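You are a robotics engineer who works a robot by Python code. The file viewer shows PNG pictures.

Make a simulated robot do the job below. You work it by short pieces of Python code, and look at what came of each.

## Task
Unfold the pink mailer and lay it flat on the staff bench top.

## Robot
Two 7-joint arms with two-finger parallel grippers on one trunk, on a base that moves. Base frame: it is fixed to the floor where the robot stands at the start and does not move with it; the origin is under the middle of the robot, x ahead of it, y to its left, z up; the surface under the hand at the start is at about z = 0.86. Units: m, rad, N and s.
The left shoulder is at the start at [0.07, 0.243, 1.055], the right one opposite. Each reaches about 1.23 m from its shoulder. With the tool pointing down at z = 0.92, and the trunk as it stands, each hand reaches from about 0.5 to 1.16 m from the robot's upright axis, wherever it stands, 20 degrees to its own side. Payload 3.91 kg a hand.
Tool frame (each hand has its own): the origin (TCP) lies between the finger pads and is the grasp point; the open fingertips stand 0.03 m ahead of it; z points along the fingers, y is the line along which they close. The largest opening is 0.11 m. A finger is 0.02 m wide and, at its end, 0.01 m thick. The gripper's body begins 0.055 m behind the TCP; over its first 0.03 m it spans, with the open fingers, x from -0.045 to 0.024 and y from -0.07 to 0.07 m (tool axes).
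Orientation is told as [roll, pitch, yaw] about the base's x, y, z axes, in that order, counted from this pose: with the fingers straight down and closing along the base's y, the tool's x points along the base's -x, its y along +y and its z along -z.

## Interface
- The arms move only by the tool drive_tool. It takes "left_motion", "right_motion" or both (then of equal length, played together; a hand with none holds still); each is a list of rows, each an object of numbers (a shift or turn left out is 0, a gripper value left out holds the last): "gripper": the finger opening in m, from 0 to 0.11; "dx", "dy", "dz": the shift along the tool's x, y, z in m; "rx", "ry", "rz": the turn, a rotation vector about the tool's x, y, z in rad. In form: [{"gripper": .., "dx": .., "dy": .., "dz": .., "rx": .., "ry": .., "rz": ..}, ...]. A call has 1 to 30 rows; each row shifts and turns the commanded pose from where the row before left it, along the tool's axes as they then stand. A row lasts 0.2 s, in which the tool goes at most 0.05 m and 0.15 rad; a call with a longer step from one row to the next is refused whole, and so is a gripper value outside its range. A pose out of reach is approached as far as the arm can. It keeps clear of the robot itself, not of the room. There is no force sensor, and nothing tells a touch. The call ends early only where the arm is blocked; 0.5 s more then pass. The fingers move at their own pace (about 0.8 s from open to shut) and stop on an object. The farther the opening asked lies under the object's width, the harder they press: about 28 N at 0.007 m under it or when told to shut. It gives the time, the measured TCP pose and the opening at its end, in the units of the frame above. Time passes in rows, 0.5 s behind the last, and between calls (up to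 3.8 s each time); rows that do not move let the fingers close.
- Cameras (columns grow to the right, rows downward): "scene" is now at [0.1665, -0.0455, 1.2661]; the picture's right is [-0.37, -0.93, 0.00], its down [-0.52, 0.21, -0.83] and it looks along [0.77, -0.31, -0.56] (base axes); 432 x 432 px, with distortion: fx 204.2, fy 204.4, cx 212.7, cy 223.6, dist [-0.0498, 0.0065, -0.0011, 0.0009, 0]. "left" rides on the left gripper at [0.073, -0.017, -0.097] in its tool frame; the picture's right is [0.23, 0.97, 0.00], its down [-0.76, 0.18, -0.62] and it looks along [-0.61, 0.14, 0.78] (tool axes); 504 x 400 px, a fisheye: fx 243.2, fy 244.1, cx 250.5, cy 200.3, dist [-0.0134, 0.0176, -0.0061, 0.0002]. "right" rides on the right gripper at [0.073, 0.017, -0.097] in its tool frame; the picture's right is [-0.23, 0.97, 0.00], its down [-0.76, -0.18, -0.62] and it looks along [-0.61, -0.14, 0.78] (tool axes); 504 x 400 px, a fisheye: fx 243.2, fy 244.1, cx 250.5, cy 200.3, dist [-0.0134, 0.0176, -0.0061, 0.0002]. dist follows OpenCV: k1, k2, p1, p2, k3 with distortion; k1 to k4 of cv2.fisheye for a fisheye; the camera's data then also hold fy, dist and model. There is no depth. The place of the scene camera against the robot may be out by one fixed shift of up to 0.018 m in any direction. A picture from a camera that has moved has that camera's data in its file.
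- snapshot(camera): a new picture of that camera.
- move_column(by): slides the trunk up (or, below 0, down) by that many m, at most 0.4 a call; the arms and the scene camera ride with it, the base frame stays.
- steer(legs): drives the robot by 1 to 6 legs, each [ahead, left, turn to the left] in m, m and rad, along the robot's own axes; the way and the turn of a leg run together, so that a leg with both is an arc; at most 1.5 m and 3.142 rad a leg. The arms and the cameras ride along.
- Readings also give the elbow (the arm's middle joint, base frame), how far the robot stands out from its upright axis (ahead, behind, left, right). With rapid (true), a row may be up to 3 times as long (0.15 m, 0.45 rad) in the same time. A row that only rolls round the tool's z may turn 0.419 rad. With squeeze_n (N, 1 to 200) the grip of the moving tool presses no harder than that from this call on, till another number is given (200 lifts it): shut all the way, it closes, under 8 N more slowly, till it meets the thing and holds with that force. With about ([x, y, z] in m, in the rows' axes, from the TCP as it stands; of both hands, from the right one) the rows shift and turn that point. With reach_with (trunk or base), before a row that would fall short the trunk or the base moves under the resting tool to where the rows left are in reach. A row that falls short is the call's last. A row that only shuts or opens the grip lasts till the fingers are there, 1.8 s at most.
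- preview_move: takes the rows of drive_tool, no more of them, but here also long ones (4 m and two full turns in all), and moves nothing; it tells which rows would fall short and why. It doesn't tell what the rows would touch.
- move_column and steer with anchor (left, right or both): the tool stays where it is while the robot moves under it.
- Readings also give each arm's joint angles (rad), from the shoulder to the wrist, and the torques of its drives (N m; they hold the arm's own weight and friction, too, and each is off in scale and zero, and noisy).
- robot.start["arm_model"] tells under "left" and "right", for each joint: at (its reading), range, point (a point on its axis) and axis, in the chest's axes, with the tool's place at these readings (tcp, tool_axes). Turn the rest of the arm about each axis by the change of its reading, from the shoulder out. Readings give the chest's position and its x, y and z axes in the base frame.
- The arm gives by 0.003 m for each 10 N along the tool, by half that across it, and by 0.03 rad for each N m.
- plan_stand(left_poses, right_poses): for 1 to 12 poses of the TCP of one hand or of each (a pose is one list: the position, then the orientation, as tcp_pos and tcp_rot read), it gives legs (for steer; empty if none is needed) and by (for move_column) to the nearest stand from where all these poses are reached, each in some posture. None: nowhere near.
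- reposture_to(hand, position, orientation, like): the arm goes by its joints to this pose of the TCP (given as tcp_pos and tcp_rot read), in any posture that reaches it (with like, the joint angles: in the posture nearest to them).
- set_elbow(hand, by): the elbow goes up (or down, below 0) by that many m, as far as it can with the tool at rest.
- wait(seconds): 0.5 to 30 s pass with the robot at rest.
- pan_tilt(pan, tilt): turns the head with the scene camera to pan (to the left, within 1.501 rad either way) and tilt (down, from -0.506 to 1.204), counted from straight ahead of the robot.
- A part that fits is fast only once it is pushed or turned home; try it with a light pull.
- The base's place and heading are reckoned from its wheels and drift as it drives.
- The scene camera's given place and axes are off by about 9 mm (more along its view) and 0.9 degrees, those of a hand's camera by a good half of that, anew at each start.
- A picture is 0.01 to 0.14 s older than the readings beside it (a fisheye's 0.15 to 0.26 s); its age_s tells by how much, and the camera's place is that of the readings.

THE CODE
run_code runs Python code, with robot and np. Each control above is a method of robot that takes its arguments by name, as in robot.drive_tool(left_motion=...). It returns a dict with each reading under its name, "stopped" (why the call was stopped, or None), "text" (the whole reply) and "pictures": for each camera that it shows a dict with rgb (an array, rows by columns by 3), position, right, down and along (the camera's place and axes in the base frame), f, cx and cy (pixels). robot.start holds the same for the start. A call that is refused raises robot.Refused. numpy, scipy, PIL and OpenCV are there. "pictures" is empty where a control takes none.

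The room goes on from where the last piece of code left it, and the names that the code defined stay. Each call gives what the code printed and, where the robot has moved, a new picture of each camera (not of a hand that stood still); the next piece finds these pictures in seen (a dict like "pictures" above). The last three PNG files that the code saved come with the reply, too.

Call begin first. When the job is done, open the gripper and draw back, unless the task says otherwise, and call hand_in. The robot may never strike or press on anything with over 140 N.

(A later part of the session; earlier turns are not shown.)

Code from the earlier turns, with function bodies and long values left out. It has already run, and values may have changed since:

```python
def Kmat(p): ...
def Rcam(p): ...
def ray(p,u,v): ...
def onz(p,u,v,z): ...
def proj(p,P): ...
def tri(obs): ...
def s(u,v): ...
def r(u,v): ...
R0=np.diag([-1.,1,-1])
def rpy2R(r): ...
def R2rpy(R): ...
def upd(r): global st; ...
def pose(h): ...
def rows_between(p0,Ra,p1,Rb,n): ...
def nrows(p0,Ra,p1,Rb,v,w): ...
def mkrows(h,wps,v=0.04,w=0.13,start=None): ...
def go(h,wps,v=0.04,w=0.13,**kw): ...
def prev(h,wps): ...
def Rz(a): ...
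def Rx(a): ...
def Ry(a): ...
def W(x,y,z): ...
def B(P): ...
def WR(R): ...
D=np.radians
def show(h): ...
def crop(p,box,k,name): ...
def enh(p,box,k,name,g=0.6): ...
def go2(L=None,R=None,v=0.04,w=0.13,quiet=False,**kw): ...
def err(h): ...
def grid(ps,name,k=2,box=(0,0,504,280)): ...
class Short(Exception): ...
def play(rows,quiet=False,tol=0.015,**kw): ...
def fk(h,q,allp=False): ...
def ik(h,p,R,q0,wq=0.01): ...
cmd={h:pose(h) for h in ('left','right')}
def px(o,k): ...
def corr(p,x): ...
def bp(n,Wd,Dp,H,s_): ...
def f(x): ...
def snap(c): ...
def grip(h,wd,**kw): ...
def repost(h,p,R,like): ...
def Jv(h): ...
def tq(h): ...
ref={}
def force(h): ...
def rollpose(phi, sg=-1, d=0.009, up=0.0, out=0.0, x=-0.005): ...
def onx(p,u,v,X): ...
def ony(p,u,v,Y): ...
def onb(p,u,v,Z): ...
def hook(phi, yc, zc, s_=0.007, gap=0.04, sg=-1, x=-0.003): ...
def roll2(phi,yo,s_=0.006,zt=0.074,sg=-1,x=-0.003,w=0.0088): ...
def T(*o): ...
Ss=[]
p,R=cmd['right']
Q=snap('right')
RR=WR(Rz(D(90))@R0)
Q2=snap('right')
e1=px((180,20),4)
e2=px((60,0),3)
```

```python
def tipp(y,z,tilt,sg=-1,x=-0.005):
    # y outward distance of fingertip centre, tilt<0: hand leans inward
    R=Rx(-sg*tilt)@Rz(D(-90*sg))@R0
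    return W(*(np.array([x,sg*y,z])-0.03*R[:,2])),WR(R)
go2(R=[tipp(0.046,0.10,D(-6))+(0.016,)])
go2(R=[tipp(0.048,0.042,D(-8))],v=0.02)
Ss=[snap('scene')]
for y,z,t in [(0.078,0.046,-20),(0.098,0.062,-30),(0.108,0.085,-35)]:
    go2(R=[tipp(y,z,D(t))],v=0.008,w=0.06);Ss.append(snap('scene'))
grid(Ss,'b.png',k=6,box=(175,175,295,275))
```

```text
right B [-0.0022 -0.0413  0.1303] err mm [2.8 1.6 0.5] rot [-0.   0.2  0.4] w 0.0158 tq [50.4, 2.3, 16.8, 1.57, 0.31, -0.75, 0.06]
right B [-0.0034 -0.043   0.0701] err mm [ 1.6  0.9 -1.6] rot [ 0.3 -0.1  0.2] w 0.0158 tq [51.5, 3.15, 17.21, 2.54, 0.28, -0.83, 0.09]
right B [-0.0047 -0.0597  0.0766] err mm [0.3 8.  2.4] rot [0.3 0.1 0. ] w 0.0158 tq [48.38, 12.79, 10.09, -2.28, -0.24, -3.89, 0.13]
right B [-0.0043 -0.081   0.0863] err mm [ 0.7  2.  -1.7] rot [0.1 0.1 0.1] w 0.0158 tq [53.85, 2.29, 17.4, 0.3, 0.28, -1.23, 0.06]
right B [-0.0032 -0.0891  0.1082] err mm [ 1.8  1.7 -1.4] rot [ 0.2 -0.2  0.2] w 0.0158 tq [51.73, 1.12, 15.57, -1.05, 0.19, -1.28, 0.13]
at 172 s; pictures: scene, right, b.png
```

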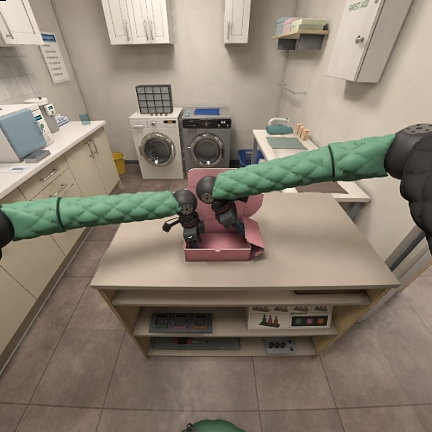

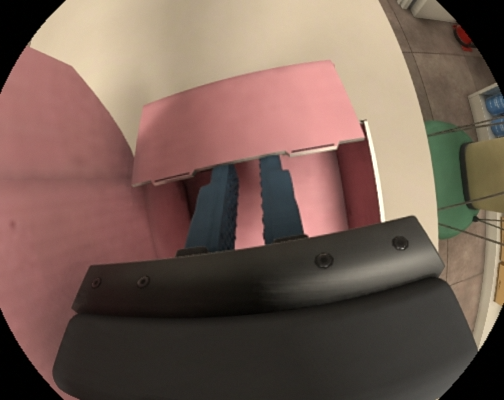

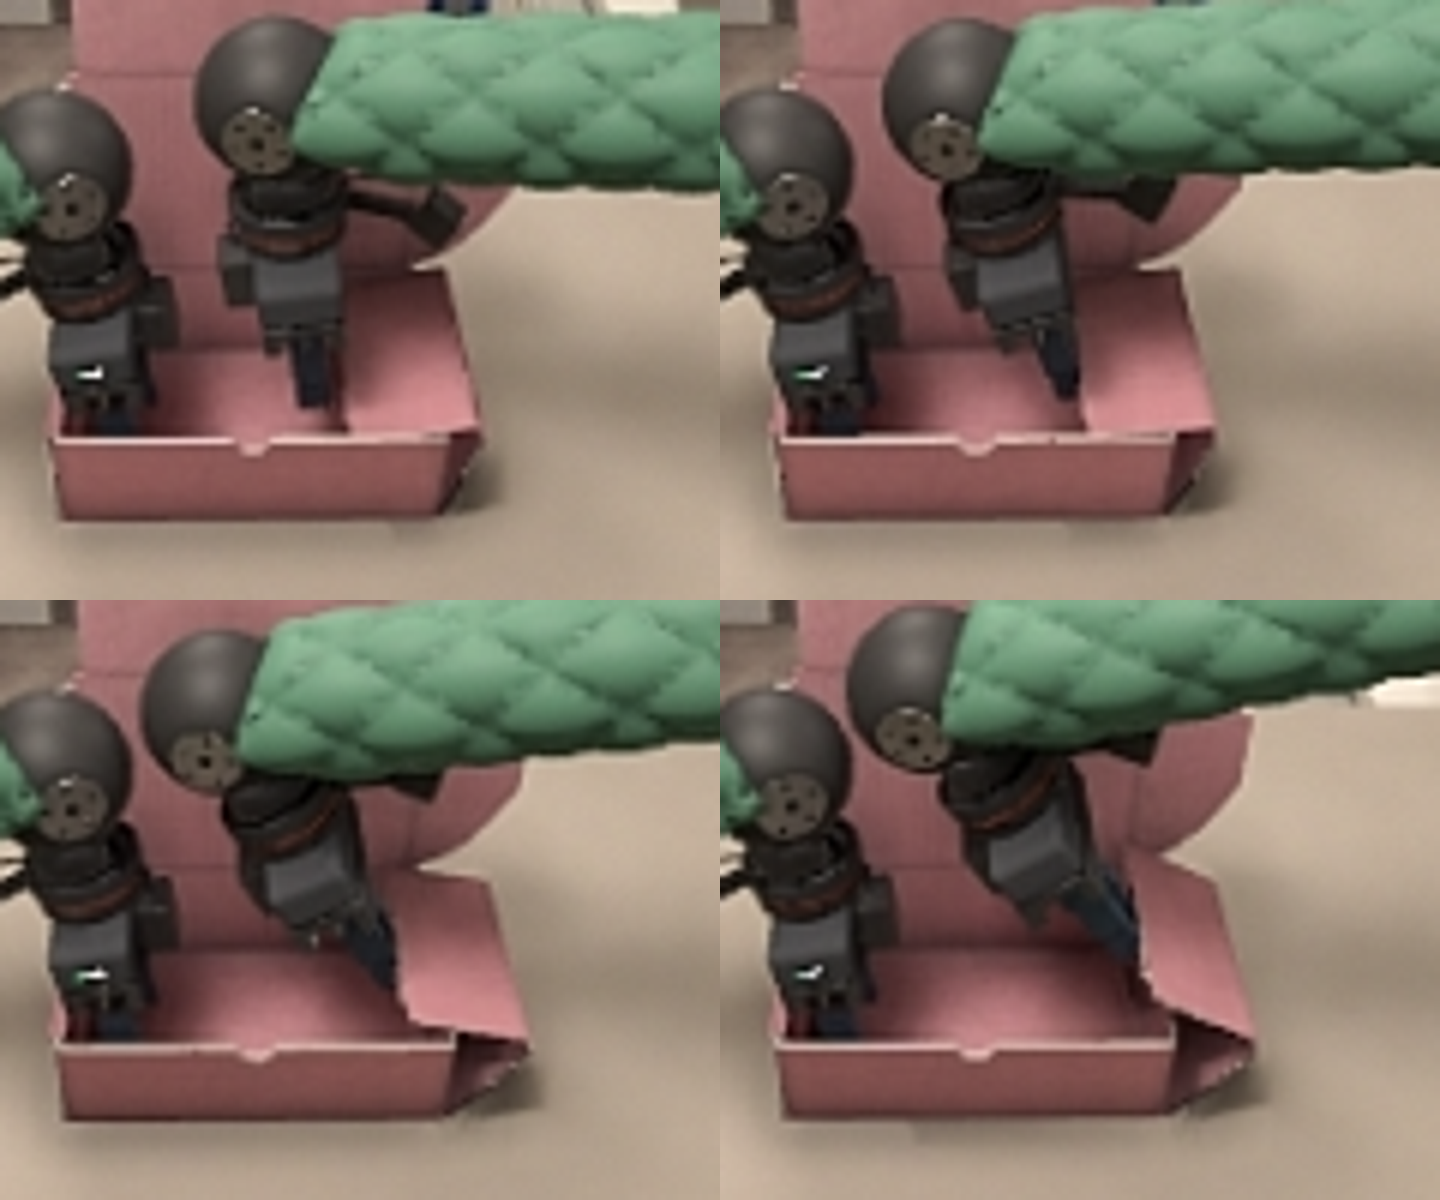

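```python
Ss=[]
for y,z,t in [(0.135,0.088,-35),(0.165,0.072,-32),(0.195,0.055,-28),(0.222,0.038,-22)]:
    go2(R=[tipp(y,z,D(t),x=-0.01)],v=0.008,w=0.06);Ss.append(snap('scene'))
    if np.linalg.norm(pose('right')[0]-cmd['right'][0])>0.006: break
grid(Ss,'b.png',k=6,box=(195,175,315,275))
```

```text
right B [-0.0094 -0.1161  0.1106] err mm [ 0.6  1.7 -2. ] rot [ 0.2 -0.1  0.1] w 0.0158 tq [52.69, 0.88, 16.12, -1.08, 0.24, -1.42, 0.04]
right B [-0.0092 -0.1481  0.097 ] err mm [ 0.8  1.  -0.4] rot [-0.1 -0.   0.2] w 0.0158 tq [50.46, 1.94, 15.54, -0.33, 0.13, -1.25, 0.08]
right B [-0.0095 -0.1813  0.0805] err mm [ 0.5 -0.4 -1. ] rot [0.2 0.3 0.1] w 0.0158 tq [46.63, 1.95, 15.61, -0.67, 0.0, -1.33, 0.16]
right B [-0.0089 -0.21    0.0642] err mm [ 1.1  0.8 -1.6] rot [-0.1  0.3  0.1] w 0.0157 tq [48.12, 1.74, 15.54, -0.03, 0.18, -1.19, 0.1]
at 178 s; pictures: scene, right, b.png
```

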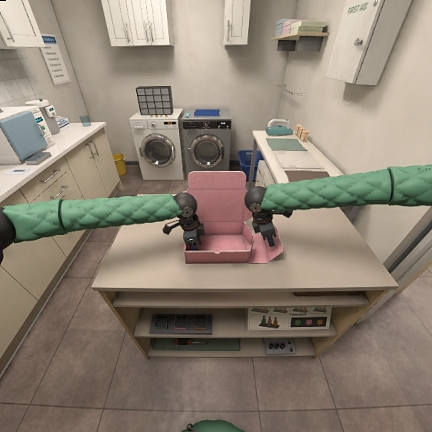

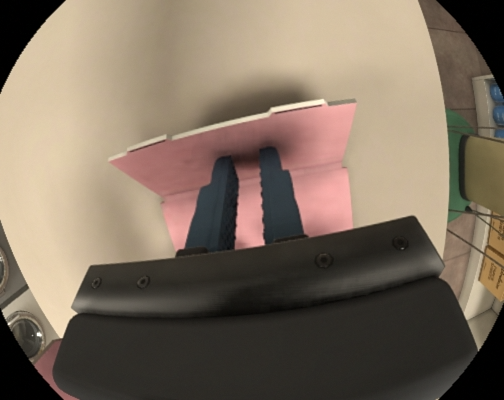

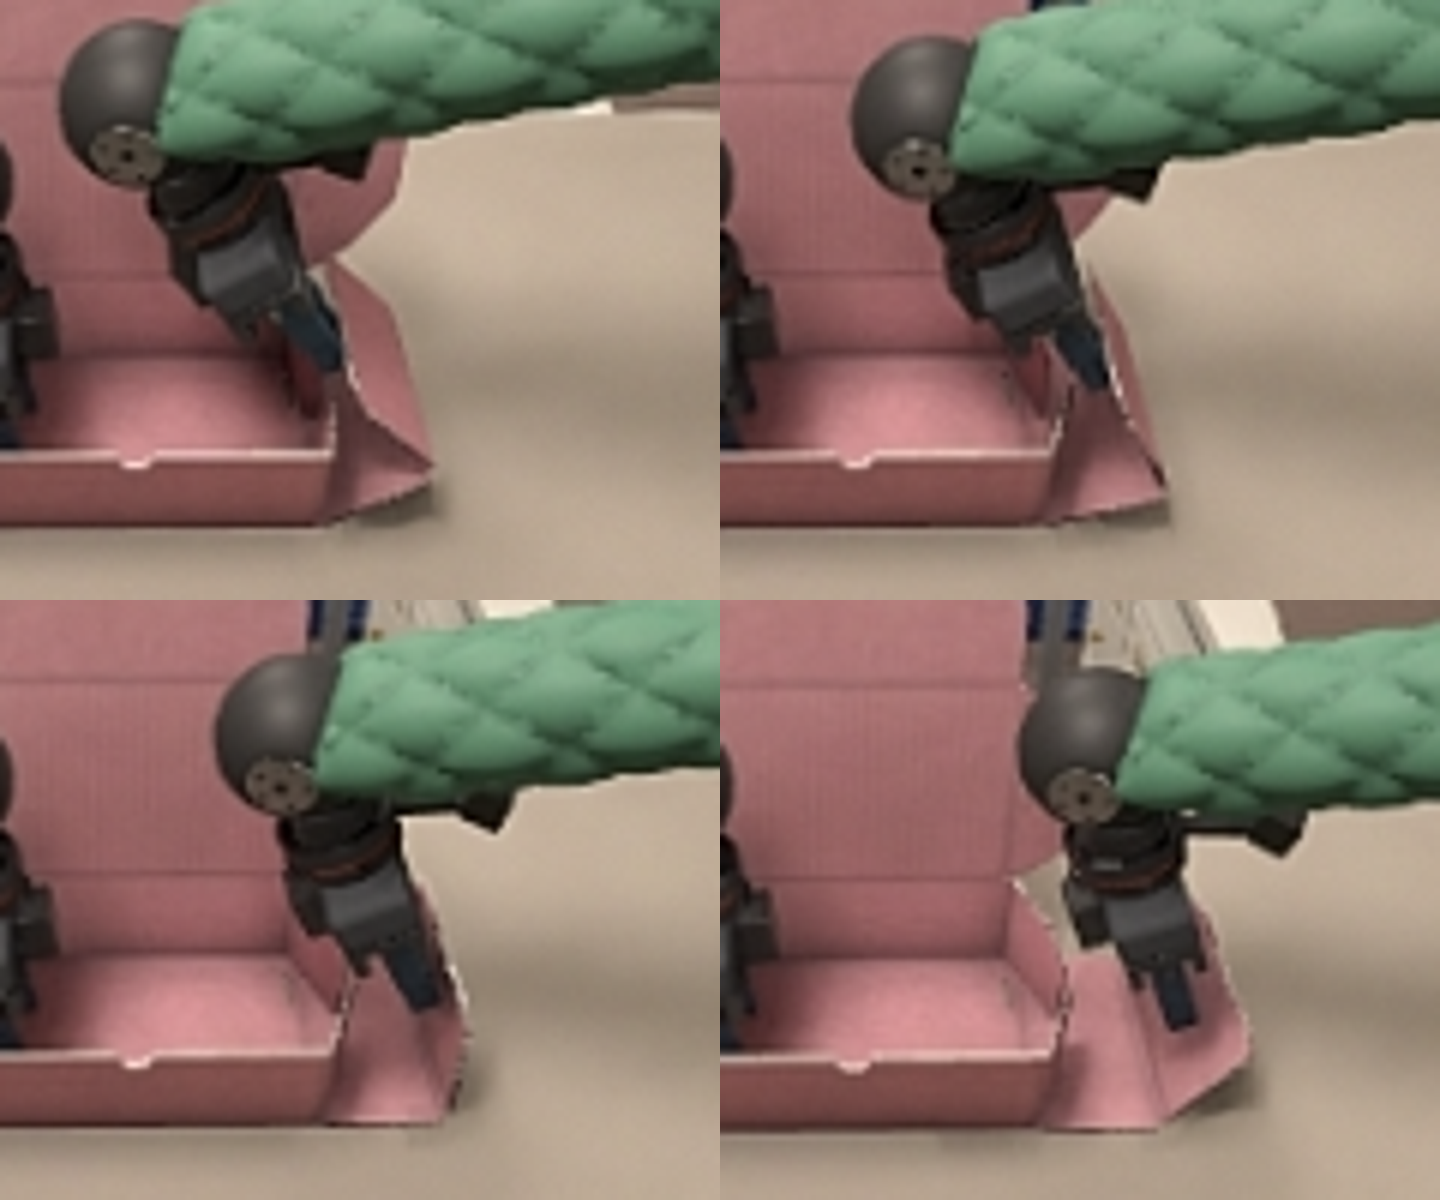

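```python
Ss=[]
go2(R=[tipp(0.245,0.018,D(-8),x=-0.01),tipp(0.245,0.008,0,x=-0.005)],v=0.008,w=0.08)
ref['right']=tq('right')
go2(R=[tipp(0.24,-0.001,0,x=-0.005)],v=0.003);print(force('right'));Ss.append(snap('scene'));Qa=snap('right')
go2(R=[tipp(0.24,0.006,0,x=-0.005),tipp(0.21,0.008,0,x=-0.005),tipp(0.205,-0.001,0,x=-0.005)],v=0.008);print(force('right'));Ss.append(snap('scene'));Qb=snap('right')
go2(R=[tipp(0.205,0.06,0,x=-0.01)],v=0.015);Ss.append(snap('scene'))
go2(R=[tipp(0.24,0.13,0,x=-0.03)]);Ss.append(snap('scene'))
grid(Ss,'b.png',k=6,box=(195,175,315,275));grid([Qa,Qb],'a.png',k=1.5)
```

```text
right B [-0.0031 -0.2448  0.037 ] err mm [ 1.9  0.2 -1. ] rot [0.2 0.  0.1] w 0.0159 tq [43.63, 2.95, 15.67, 2.12, 0.36, -0.46, 0.1]
right B [-0.0036 -0.2422  0.0327] err mm [ 1.4 -2.2  3.7] rot [-0.3  0.1  0. ] w 0.0158 tq [36.7, -3.62, 11.46, 2.77, 1.09, 1.17, 0.18]
[  4.2   9.2 -13.8]
right B [-0.0034 -0.2063  0.0336] err mm [ 1.6 -1.3  4.6] rot [-0.1 -0.   0.1] w 0.0159 tq [36.43, -2.6, 11.43, 1.88, 0.73, 0.92, 0.18]
[  4.6   8.  -14.2]
right B [-0.0085 -0.204   0.0884] err mm [ 1.5  1.  -1.6] rot [0.1 0.1 0.1] w 0.0159 tq [45.07, 1.51, 16.18, 1.26, 0.51, -0.68, 0.09]
right B [-0.0289 -0.2402  0.1585] err mm [ 1.1 -0.2 -1.5] rot [0.2 0.  0.1] w 0.0159 tq [42.32, 0.13, 16.72, 0.07, 0.41, -0.81, 0.05]
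at 186 s; pictures: scene, right, b.png, a.png
```

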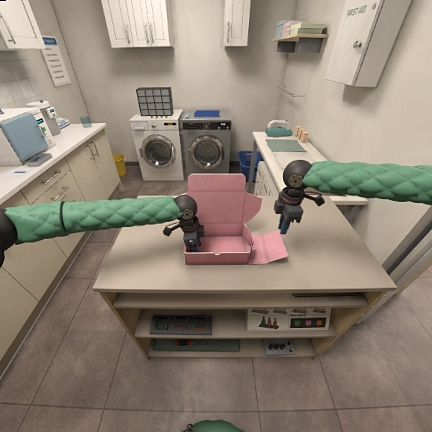

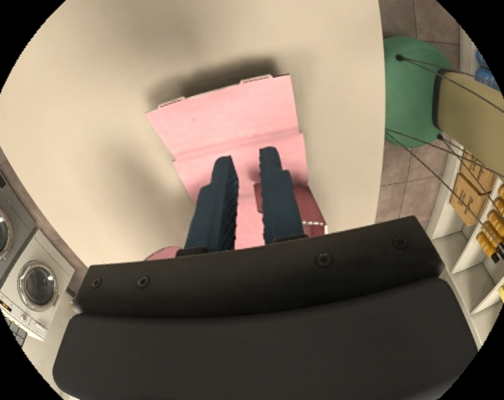

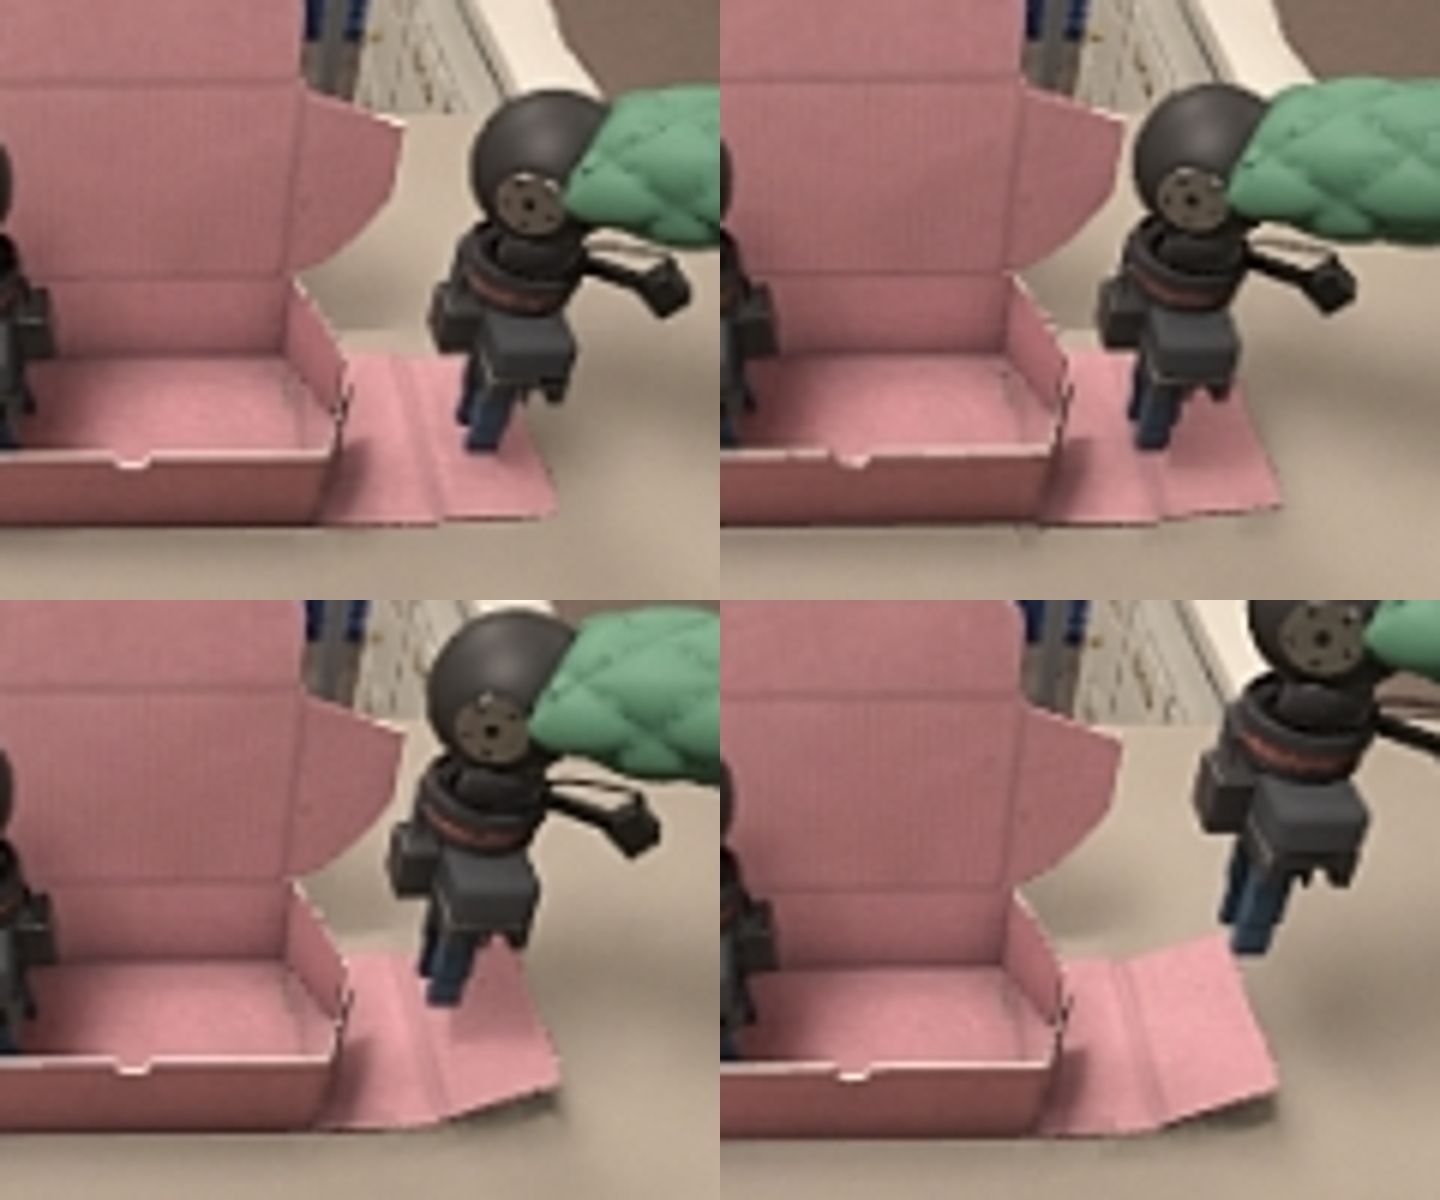

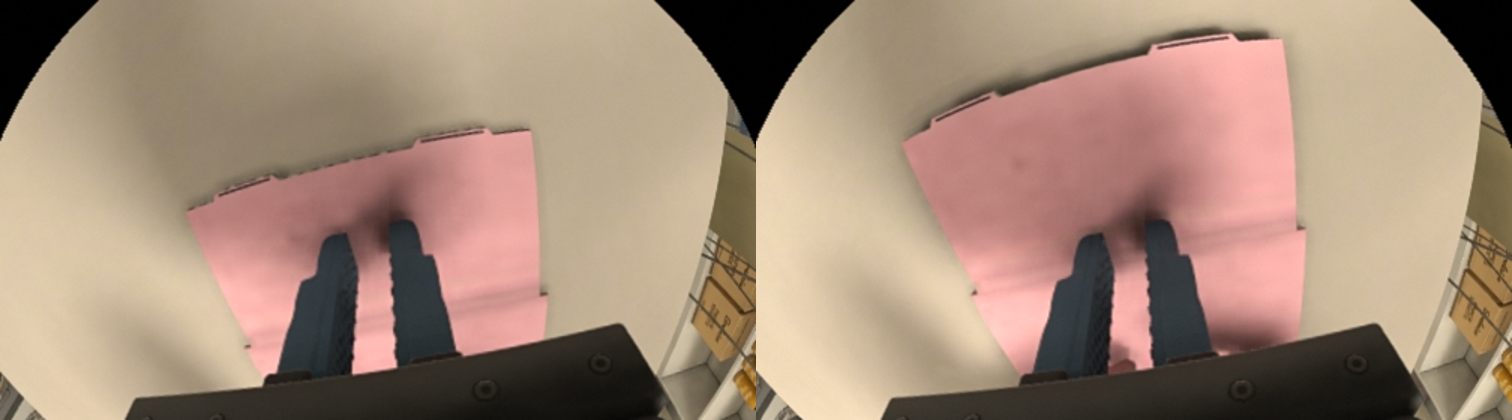

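```python
go2(L=[(W(-0.015,0.072,0.05),None)],v=0.01)
go2(L=[(W(-0.015,0.08,0.15),None),(W(-0.02,0.125,0.16),WR(R0),0.03)])
go2(R=[tipp(0.07,0.12,0,x=-0.015)+(0.06,)])
Ql=snap('left');Qr=snap('right')
crop(Ql,(130,20,380,250),4,'a.png');crop(Qr,(60,0,460,260),3,'b.png')
```

```text
left B [-0.0143  0.072   0.0507] err mm [0.7 0.  0.7] rot [ 0.1 -0.1 -0. ] w 0.0597 tq [43.48, 9.33, 15.13, 7.68, -0.9, 0.37, -0.35]
left B [-0.0188  0.1251  0.1612] err mm [1.2 0.1 1.2] rot [ 0.2  0.1 -0. ] w 0.0298 tq [42.86, 8.68, 14.46, 4.44, -0.91, 0.23, -0.37]
right B [-0.0146 -0.0693  0.1478] err mm [ 0.4  0.7 -2.2] rot [0.3 0.3 0.2] w 0.0602 tq [49.57, 2.18, 17.17, -0.16, 0.45, -0.8, 0.13]
at 193 s; pictures: scene, right, left, a.png, b.png
```

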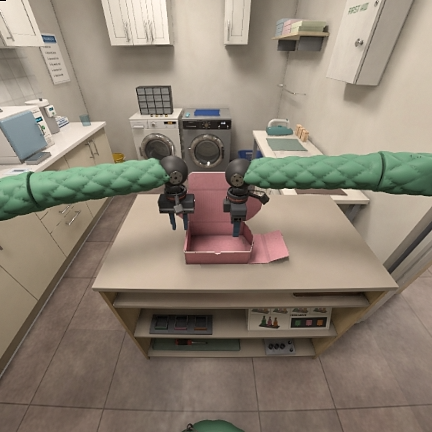

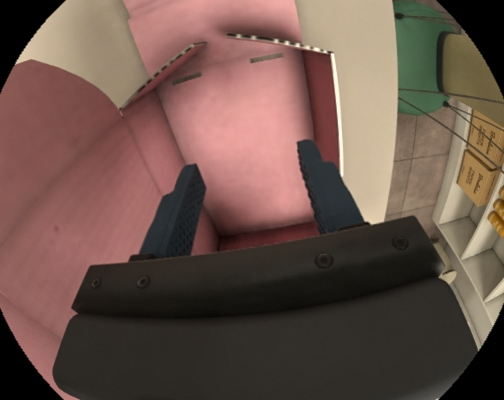

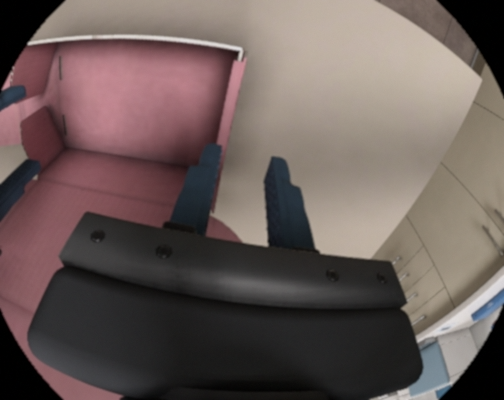

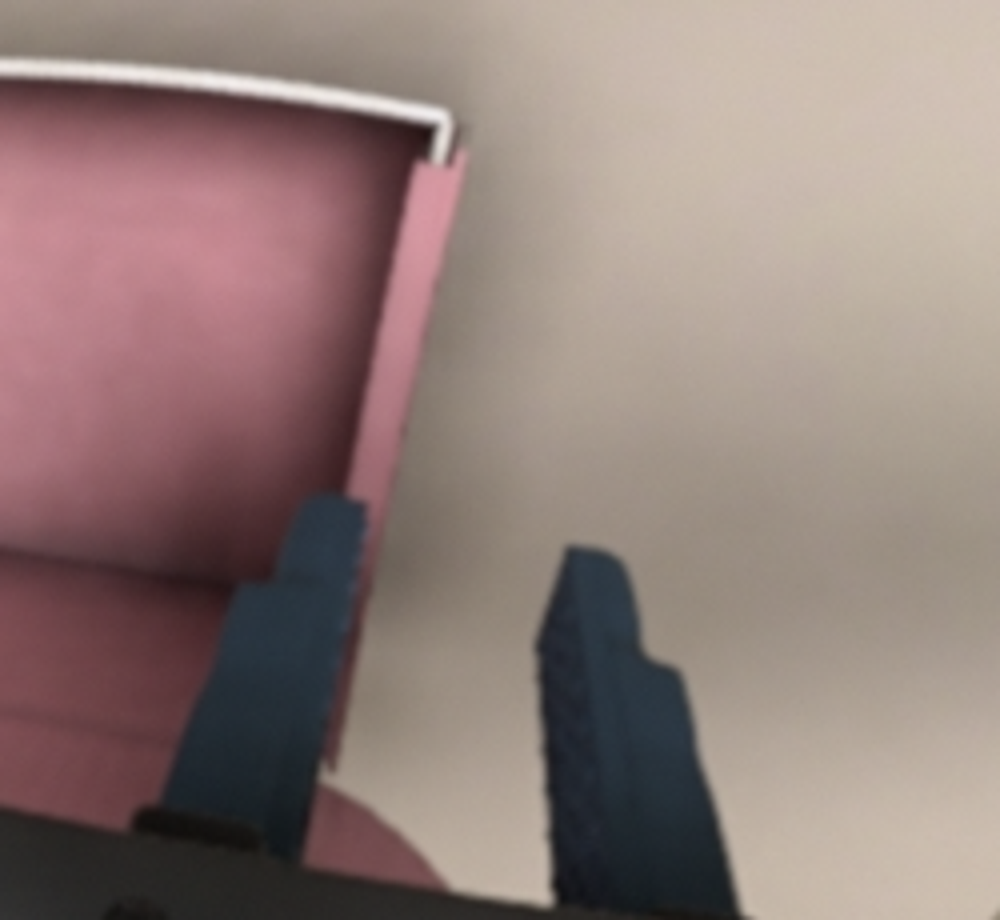

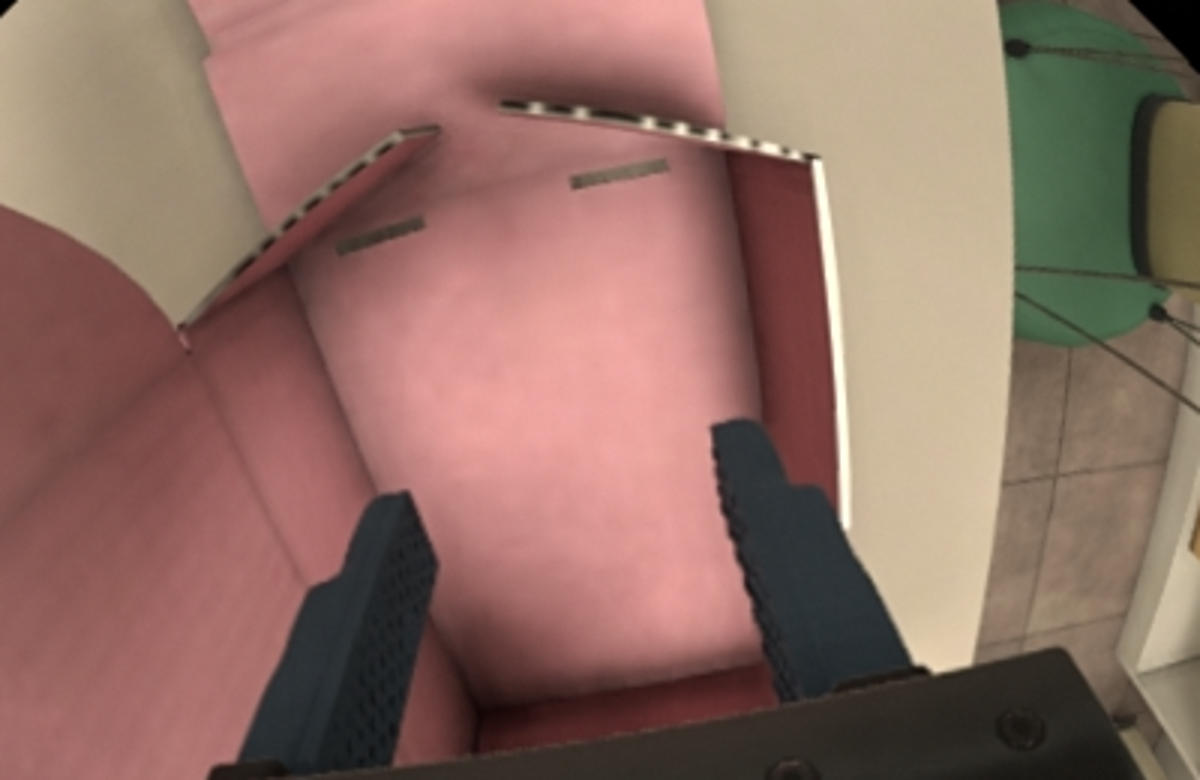

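```python
e=px((130,20),4)
A=[onb(Ql,*e(*uv),0.075) for uv in [(467,150),(335,770),(416,160)]];print(A)
yc=(A[0][1]+A[1][1])/2-0.0044
go2(L=[(W(-0.003,yc,0.125),None),(W(-0.003,yc,0.09),None)],v=0.015)
grip('left',0.0,squeeze_n=8);play({'left':[dict(dx=0.)]*2})
go2(L=[(W(-0.003,0.114,0.09),None)],v=0.004)
go2(R=[tipp(0.066,0.015,D(10),x=-0.015)],v=0.02)
ref['right']=tq('right')
go2(R=[tipp(0.066,-0.005,D(10),x=-0.015)],v=0.004);print(force('right'))
grip('left',0.028)
```

```text
[array([-0.0793,  0.1142,  0.075 ]), array([0.074 , 0.1136, 0.075 ]), array([-0.0755,  0.1056,  0.075 ])]
left B [-0.0033  0.1091  0.0904] err mm [-0.3 -0.4  0.4] rot [ 0.1  0.1 -0.2] w 0.0298 tq [44.5, 9.3, 14.84, 6.78, -0.97, 0.27, -0.27]
left B [-0.0031  0.1106  0.0892] err mm [-0.1  1.1 -0.8] rot [-0.1  0.1 -0.2] w 0.0093 tq [43.83, 9.64, 14.66, 6.57, -1.01, 0.38, -0.33]
left B [-0.0031  0.1107  0.0892] err mm [-0.1  1.2 -0.8] rot [-0.1  0.1 -0.2] w 0.0093 tq [44.73, 9.49, 14.96, 6.94, -0.86, 0.26, -0.37]
left B [-0.0024  0.1157  0.0901] err mm [0.6 1.7 0.1] rot [-0.1  0.1 -0.2] w 0.0094 tq [43.61, 8.77, 14.21, 6.52, -0.76, 0.12, -0.41]
right B [-0.014  -0.0707  0.0427] err mm [ 1.   0.5 -1.8] rot [-0.1 -0.1  0.2] w 0.0602 tq [48.28, 3.26, 16.52, 2.7, 0.35, -0.55, 0.15]
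right B [-0.0139 -0.0704  0.033 ] err mm [1.1 0.8 8.5] rot [-0.2 -0.1  0.2] w 0.0603 tq [32.5, 2.29, 5.2, 0.13, 0.01, -0.73, 0.02]
[  2.4   2.9 -25.2]
left B [-0.0031  0.114   0.0904] err mm [-0.1  0.   0.4] rot [-0.1  0.1 -0.2] w 0.0282 tq [44.45, 8.42, 14.88, 6.13, -0.73, 0.21, -0.38]
at 203 s; pictures: scene, right, left
```

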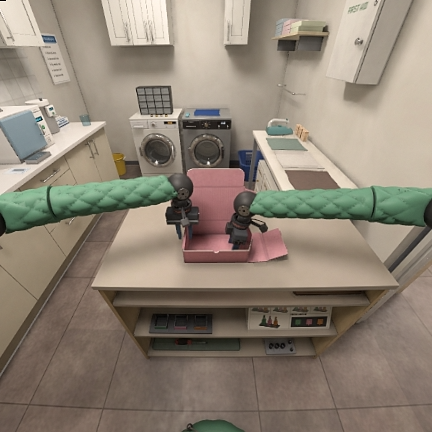

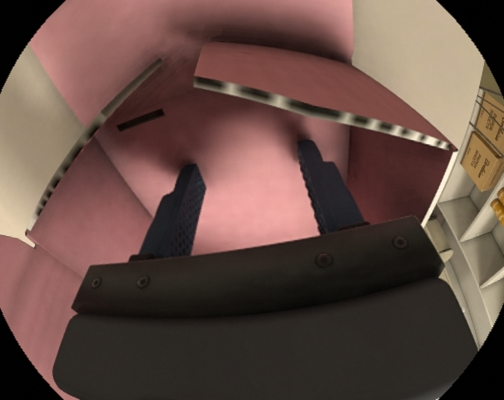

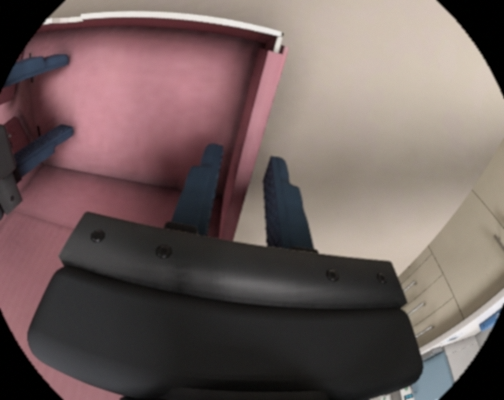

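```python
yo=0.1188
p,R=roll2(D(-20),yo,sg=1)
go2(L=[(p,R)],w=0.07,v=0.005)
ref['left']=tq('left')
grip('left',0.0,squeeze_n=22);play({'left':[dict(dx=0.)]*2});print(force('left'))
Qs=[snap('left')]
for ph in (-13,-6,1,7,13):
    go2(L=[roll2(D(ph),yo,sg=1,zt=0.074 if ph<5 else 0.0745)],w=0.03);print(force('left'));Qs.append(snap('left'))
grip('left',0.03)
go2(L=[(W(-0.003,0.101,0.115),WR(Rx(D(15))@R0))],w=0.1);Qs.append(snap('left'))
grid([Qs[i] for i in (0,3,5,6)],'a.png',k=4,box=(150,10,330,190))
```

```text
left B [-0.0038  0.1041  0.0948] err mm [-0.8 -1.   0.2] rot [-0.1  0.4 -0.2] w 0.0282 tq [46.21, 7.95, 14.4, 5.36, -0.86, -0.3, -0.33]
left B [-0.0039  0.1046  0.095 ] err mm [-0.9 -0.5  0.4] rot [-0.1  0.1 -0.1] w 0.0121 tq [45.54, 7.31, 14.67, 6.79, -0.6, -0.12, -0.26]
left B [-0.0039  0.1044  0.095 ] err mm [-0.9 -0.7  0.4] rot [-0.1  0.1 -0.1] w 0.012 tq [46.13, 7.59, 13.96, 5.68, -0.77, -0.1, -0.33]
[-0.5 -0.4 -0.2]
left B [-0.0039  0.1085  0.0967] err mm [-0.9  0.2  0.5] rot [ 0.2 -0.  -0.2] w 0.0109 tq [44.72, 7.18, 13.65, 7.01, -0.45, -0.42, -0.34]
[-3.5 -0.4 -0.5]
left B [-0.0042  0.1105  0.0975] err mm [-1.2 -1.1  0.1] rot [ 0.1  0.1 -0. ] w 0.0094 tq [43.96, 8.34, 14.26, 6.22, -0.49, 0.03, -0.39]
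[-2.1  0.4 -1.3]
left B [-0.0022  0.114   0.0986] err mm [ 0.8 -0.7  0.5] rot [ 0.1 -0.  -0.2] w 0.0089 tq [43.18, 8.97, 13.82, 6.36, -0.61, -0.5, -0.29]
[-3.1  1.5 -1.7]
left B [-0.0041  0.1182  0.0975] err mm [-1.1  1.3 -1.4] rot [ 0.6 -0.1 -0.2] w 0.0094 tq [44.57, 9.28, 15.69, 7.59, -0.23, 0.97, -0.32]
[-4.5  1.6  1.8]
left B [-0.0026  0.1199  0.0985] err mm [ 0.4  0.8 -0.6] rot [ 0.8 -0.  -0.2] w 0.0099 tq [43.1, 7.7, 16.22, 8.89, 0.33, 1.94, -0.37]
[-5.8 -0.8  1.3]
left B [-0.0025  0.1195  0.0999] err mm [0.5 0.4 0.8] rot [-0.2  0.2 -0.2] w 0.0297 tq [41.78, 10.71, 15.24, 6.7, -0.56, 0.58, -0.44]
left B [-0.0038  0.1009  0.1156] err mm [-0.8 -0.1  0.6] rot [-0.1 -0.   0.1] w 0.0297 tq [46.57, 8.22, 15.07, 4.79, -0.93, -0.15, -0.36]
at 214 s; pictures: scene, left, a.png
```

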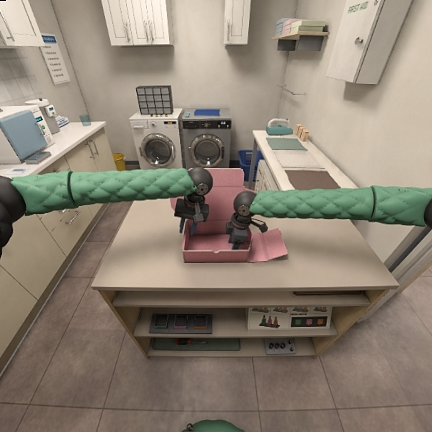

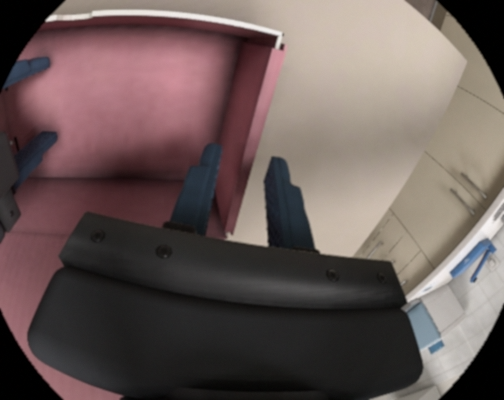

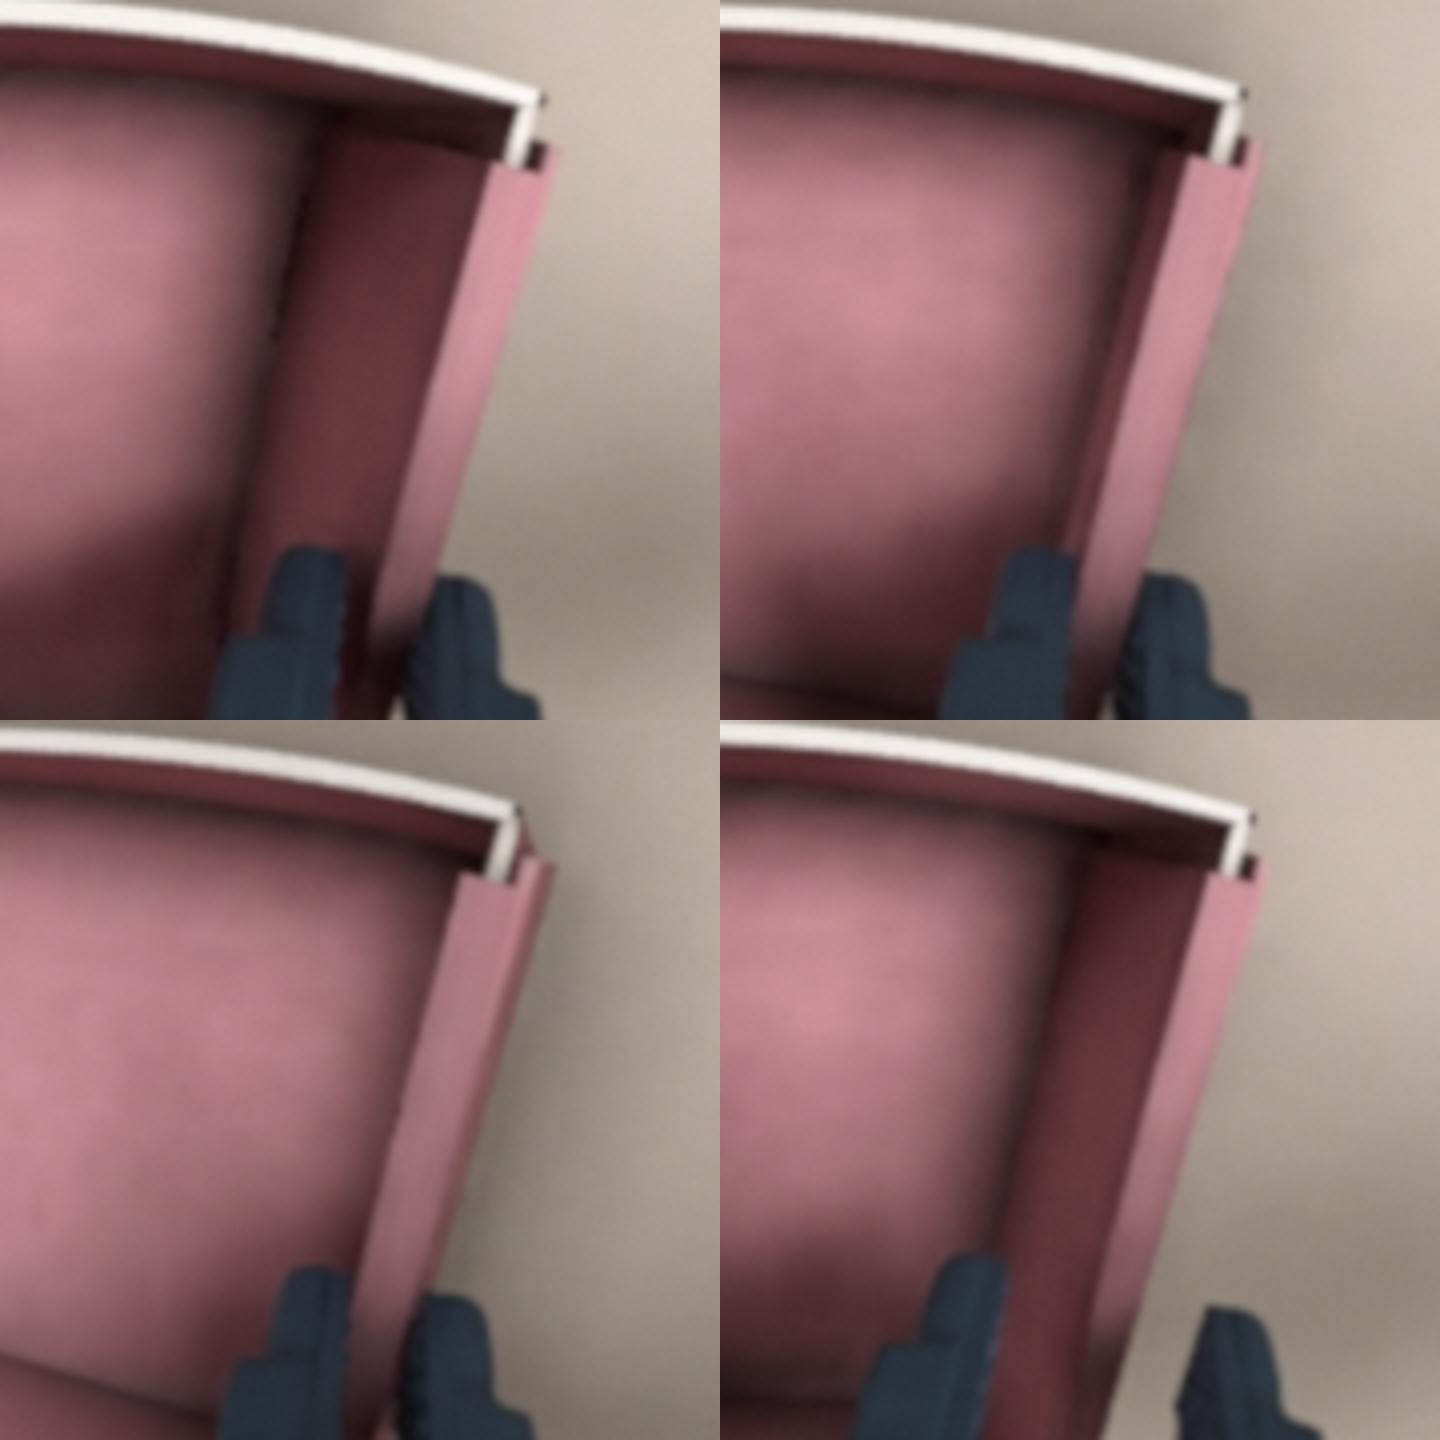

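```python
yo=0.1195
p,R=roll2(D(-24),yo,sg=1,s_=0.005)
go2(L=[(p,R)],w=0.07,v=0.008)
ref['left']=tq('left')
grip('left',0.0,squeeze_n=28);play({'left':[dict(dx=0.)]*2});print(force('left'))
Qs=[snap('left')]
for ph,zt in ((-14,0.0742),(-6,0.0748),(-1,0.0758),(3,0.0765),(8,0.0765)):
    go2(L=[roll2(D(ph),yo+0.0007,sg=1,zt=zt,s_=0.005)],w=0.04);print(force('left'));Qs.append(snap('left'))
grid([Qs[i] for i in (0,2,4,5)],'a.png',k=4,box=(150,10,330,190))
```

```text
left B [-0.0023  0.1042  0.0943] err mm [ 0.7  0.3 -0.1] rot [0.2 0.1 0.1] w 0.0297 tq [47.67, 7.73, 14.61, 4.49, -1.08, -0.29, -0.39]
left B [-0.0031  0.1037  0.0945] err mm [-0.1 -0.2  0.1] rot [-0.1 -0.   0.1] w 0.0121 tq [47.53, 8.63, 14.73, 4.81, -1.15, -0.74, -0.36]
left B [-0.0031  0.1037  0.0946] err mm [-0.1 -0.2  0.2] rot [-0.2 -0.   0.1] w 0.0121 tq [47.53, 8.39, 14.39, 5.04, -1.58, -0.73, -0.24]
[-1.3  1.3  0.6]
left B [-0.0028  0.1083  0.0974] err mm [ 0.2 -0.9  0.2] rot [-0.4  0.2 -0.1] w 0.01 tq [45.61, 8.93, 13.5, 4.77, -1.2, -1.0, -0.33]
[-1.8  2.  -1.7]
left B [-0.0029  0.1117  0.0997] err mm [ 0.1 -1.2  0.5] rot [-0.4  0.2  0. ] w 0.0085 tq [45.94, 8.75, 14.26, 5.85, -1.2, -1.67, -0.25]
[-4.1  2.4  0.3]
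left B [-0.0028  0.114   0.0984] err mm [ 0.2 -1.3 -2.3] rot [-0.  0. -0.] w 0.0079 tq [46.33, 10.03, 15.21, 7.15, -0.71, -1.3, -0.37]
[-7.2  4.3  3. ]
left B [-0.0033  0.1169  0.1   ] err mm [-0.3 -0.1 -1.7] rot [ 0.1 -0.1 -0.1] w 0.0079 tq [47.08, 10.99, 16.29, 6.57, -0.59, -1.06, -0.35]
[-6.3  5.3  4.2]
left B [-0.0033  0.1192  0.0996] err mm [-0.3  0.3 -2.3] rot [ 0.4 -0.2 -0.1] w 0.0085 tq [46.43, 10.91, 17.05, 7.23, -0.42, -0.11, -0.39]
[-7.   4.8  4.5]
at 221 s; pictures: scene, left, a.png
```

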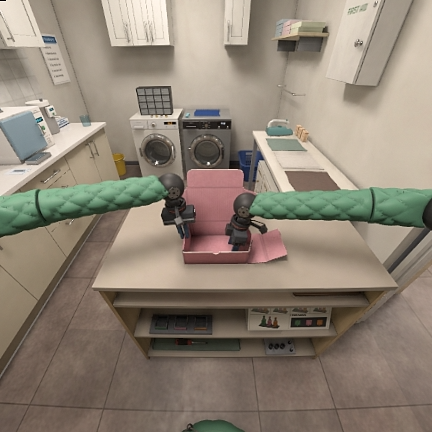

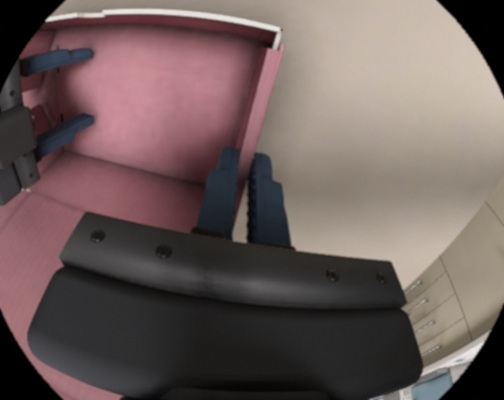

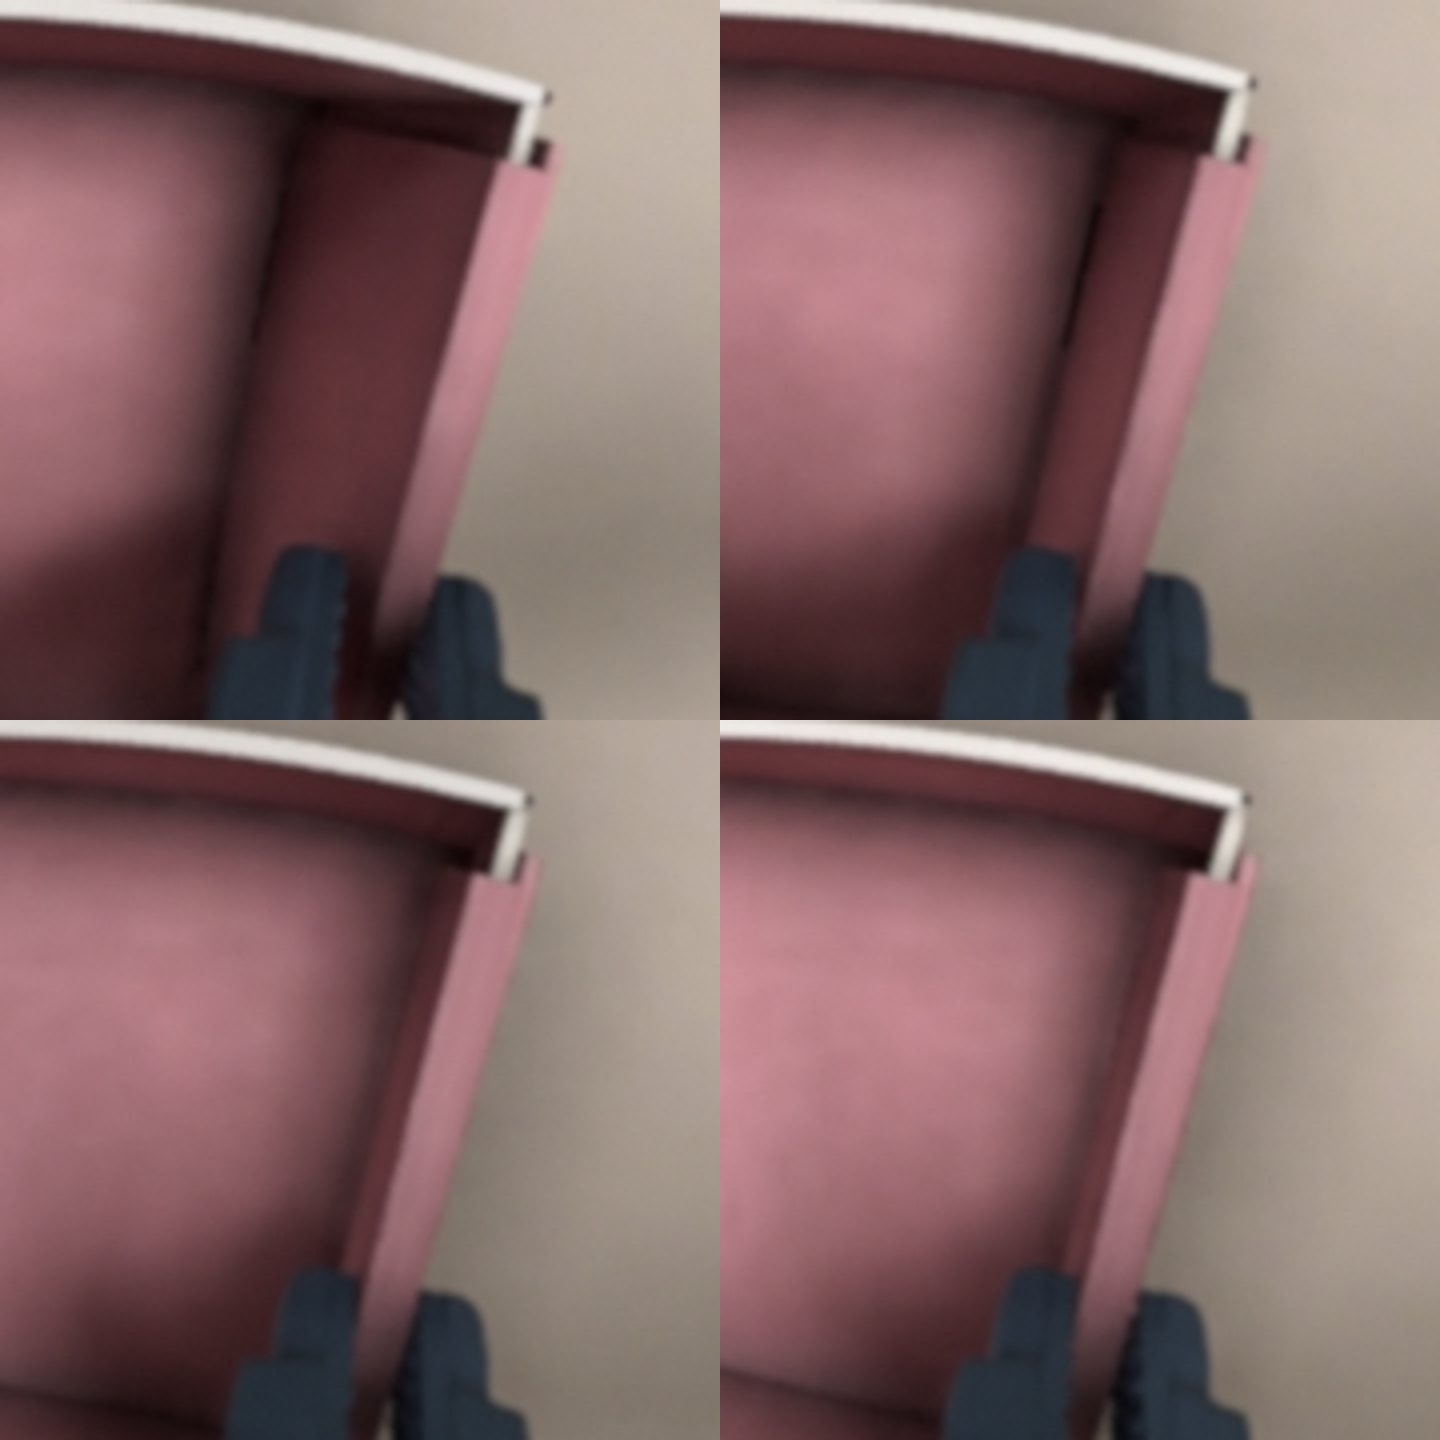

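```python
Qs=[]
for ph,zt in ((14,0.0765),(19,0.0765)):
    go2(L=[roll2(D(ph),yo+0.0007,sg=1,zt=zt,s_=0.005)],w=0.04);print(force('left'));Qs.append(snap('left'))
grip('left',0.04);Qs.append(snap('left'))
go2(L=[(W(-0.003,0.101,0.12),WR(Rx(D(15))@R0))],w=0.1);Qs.append(snap('left'))
grid(Qs,'a.png',k=4,box=(150,10,330,190))
```

```text
left B [-0.0034  0.1202  0.1007] err mm [-0.4 -1.  -1.3] rot [ 0.4 -0.1 -0.2] w 0.0091 tq [46.22, 9.43, 17.68, 7.78, -0.09, 0.95, -0.4]
[-6.6  2.4  4.4]
left B [-0.0025  0.1229  0.1002] err mm [ 0.5 -0.2 -1.7] rot [ 0.6 -0.1 -0.3] w 0.0096 tq [44.89, 9.64, 16.82, 8.46, -0.13, 1.53, -0.33]
[-8.   2.7  3.3]
left B [-0.0036  0.1227  0.1026] err mm [-0.6 -0.4  0.7] rot [ 0.1 -0.1 -0.2] w 0.0395 tq [41.22, 11.12, 14.75, 6.48, -0.52, 0.73, -0.35]
left B [-0.0041  0.1002  0.1215] err mm [-1.1 -0.8  1.5] rot [-0.1 -0.2  0.1] w 0.0395 tq [45.74, 7.52, 15.17, 5.63, -0.91, 0.08, -0.36]
at 225 s; pictures: scene, left, a.png
```

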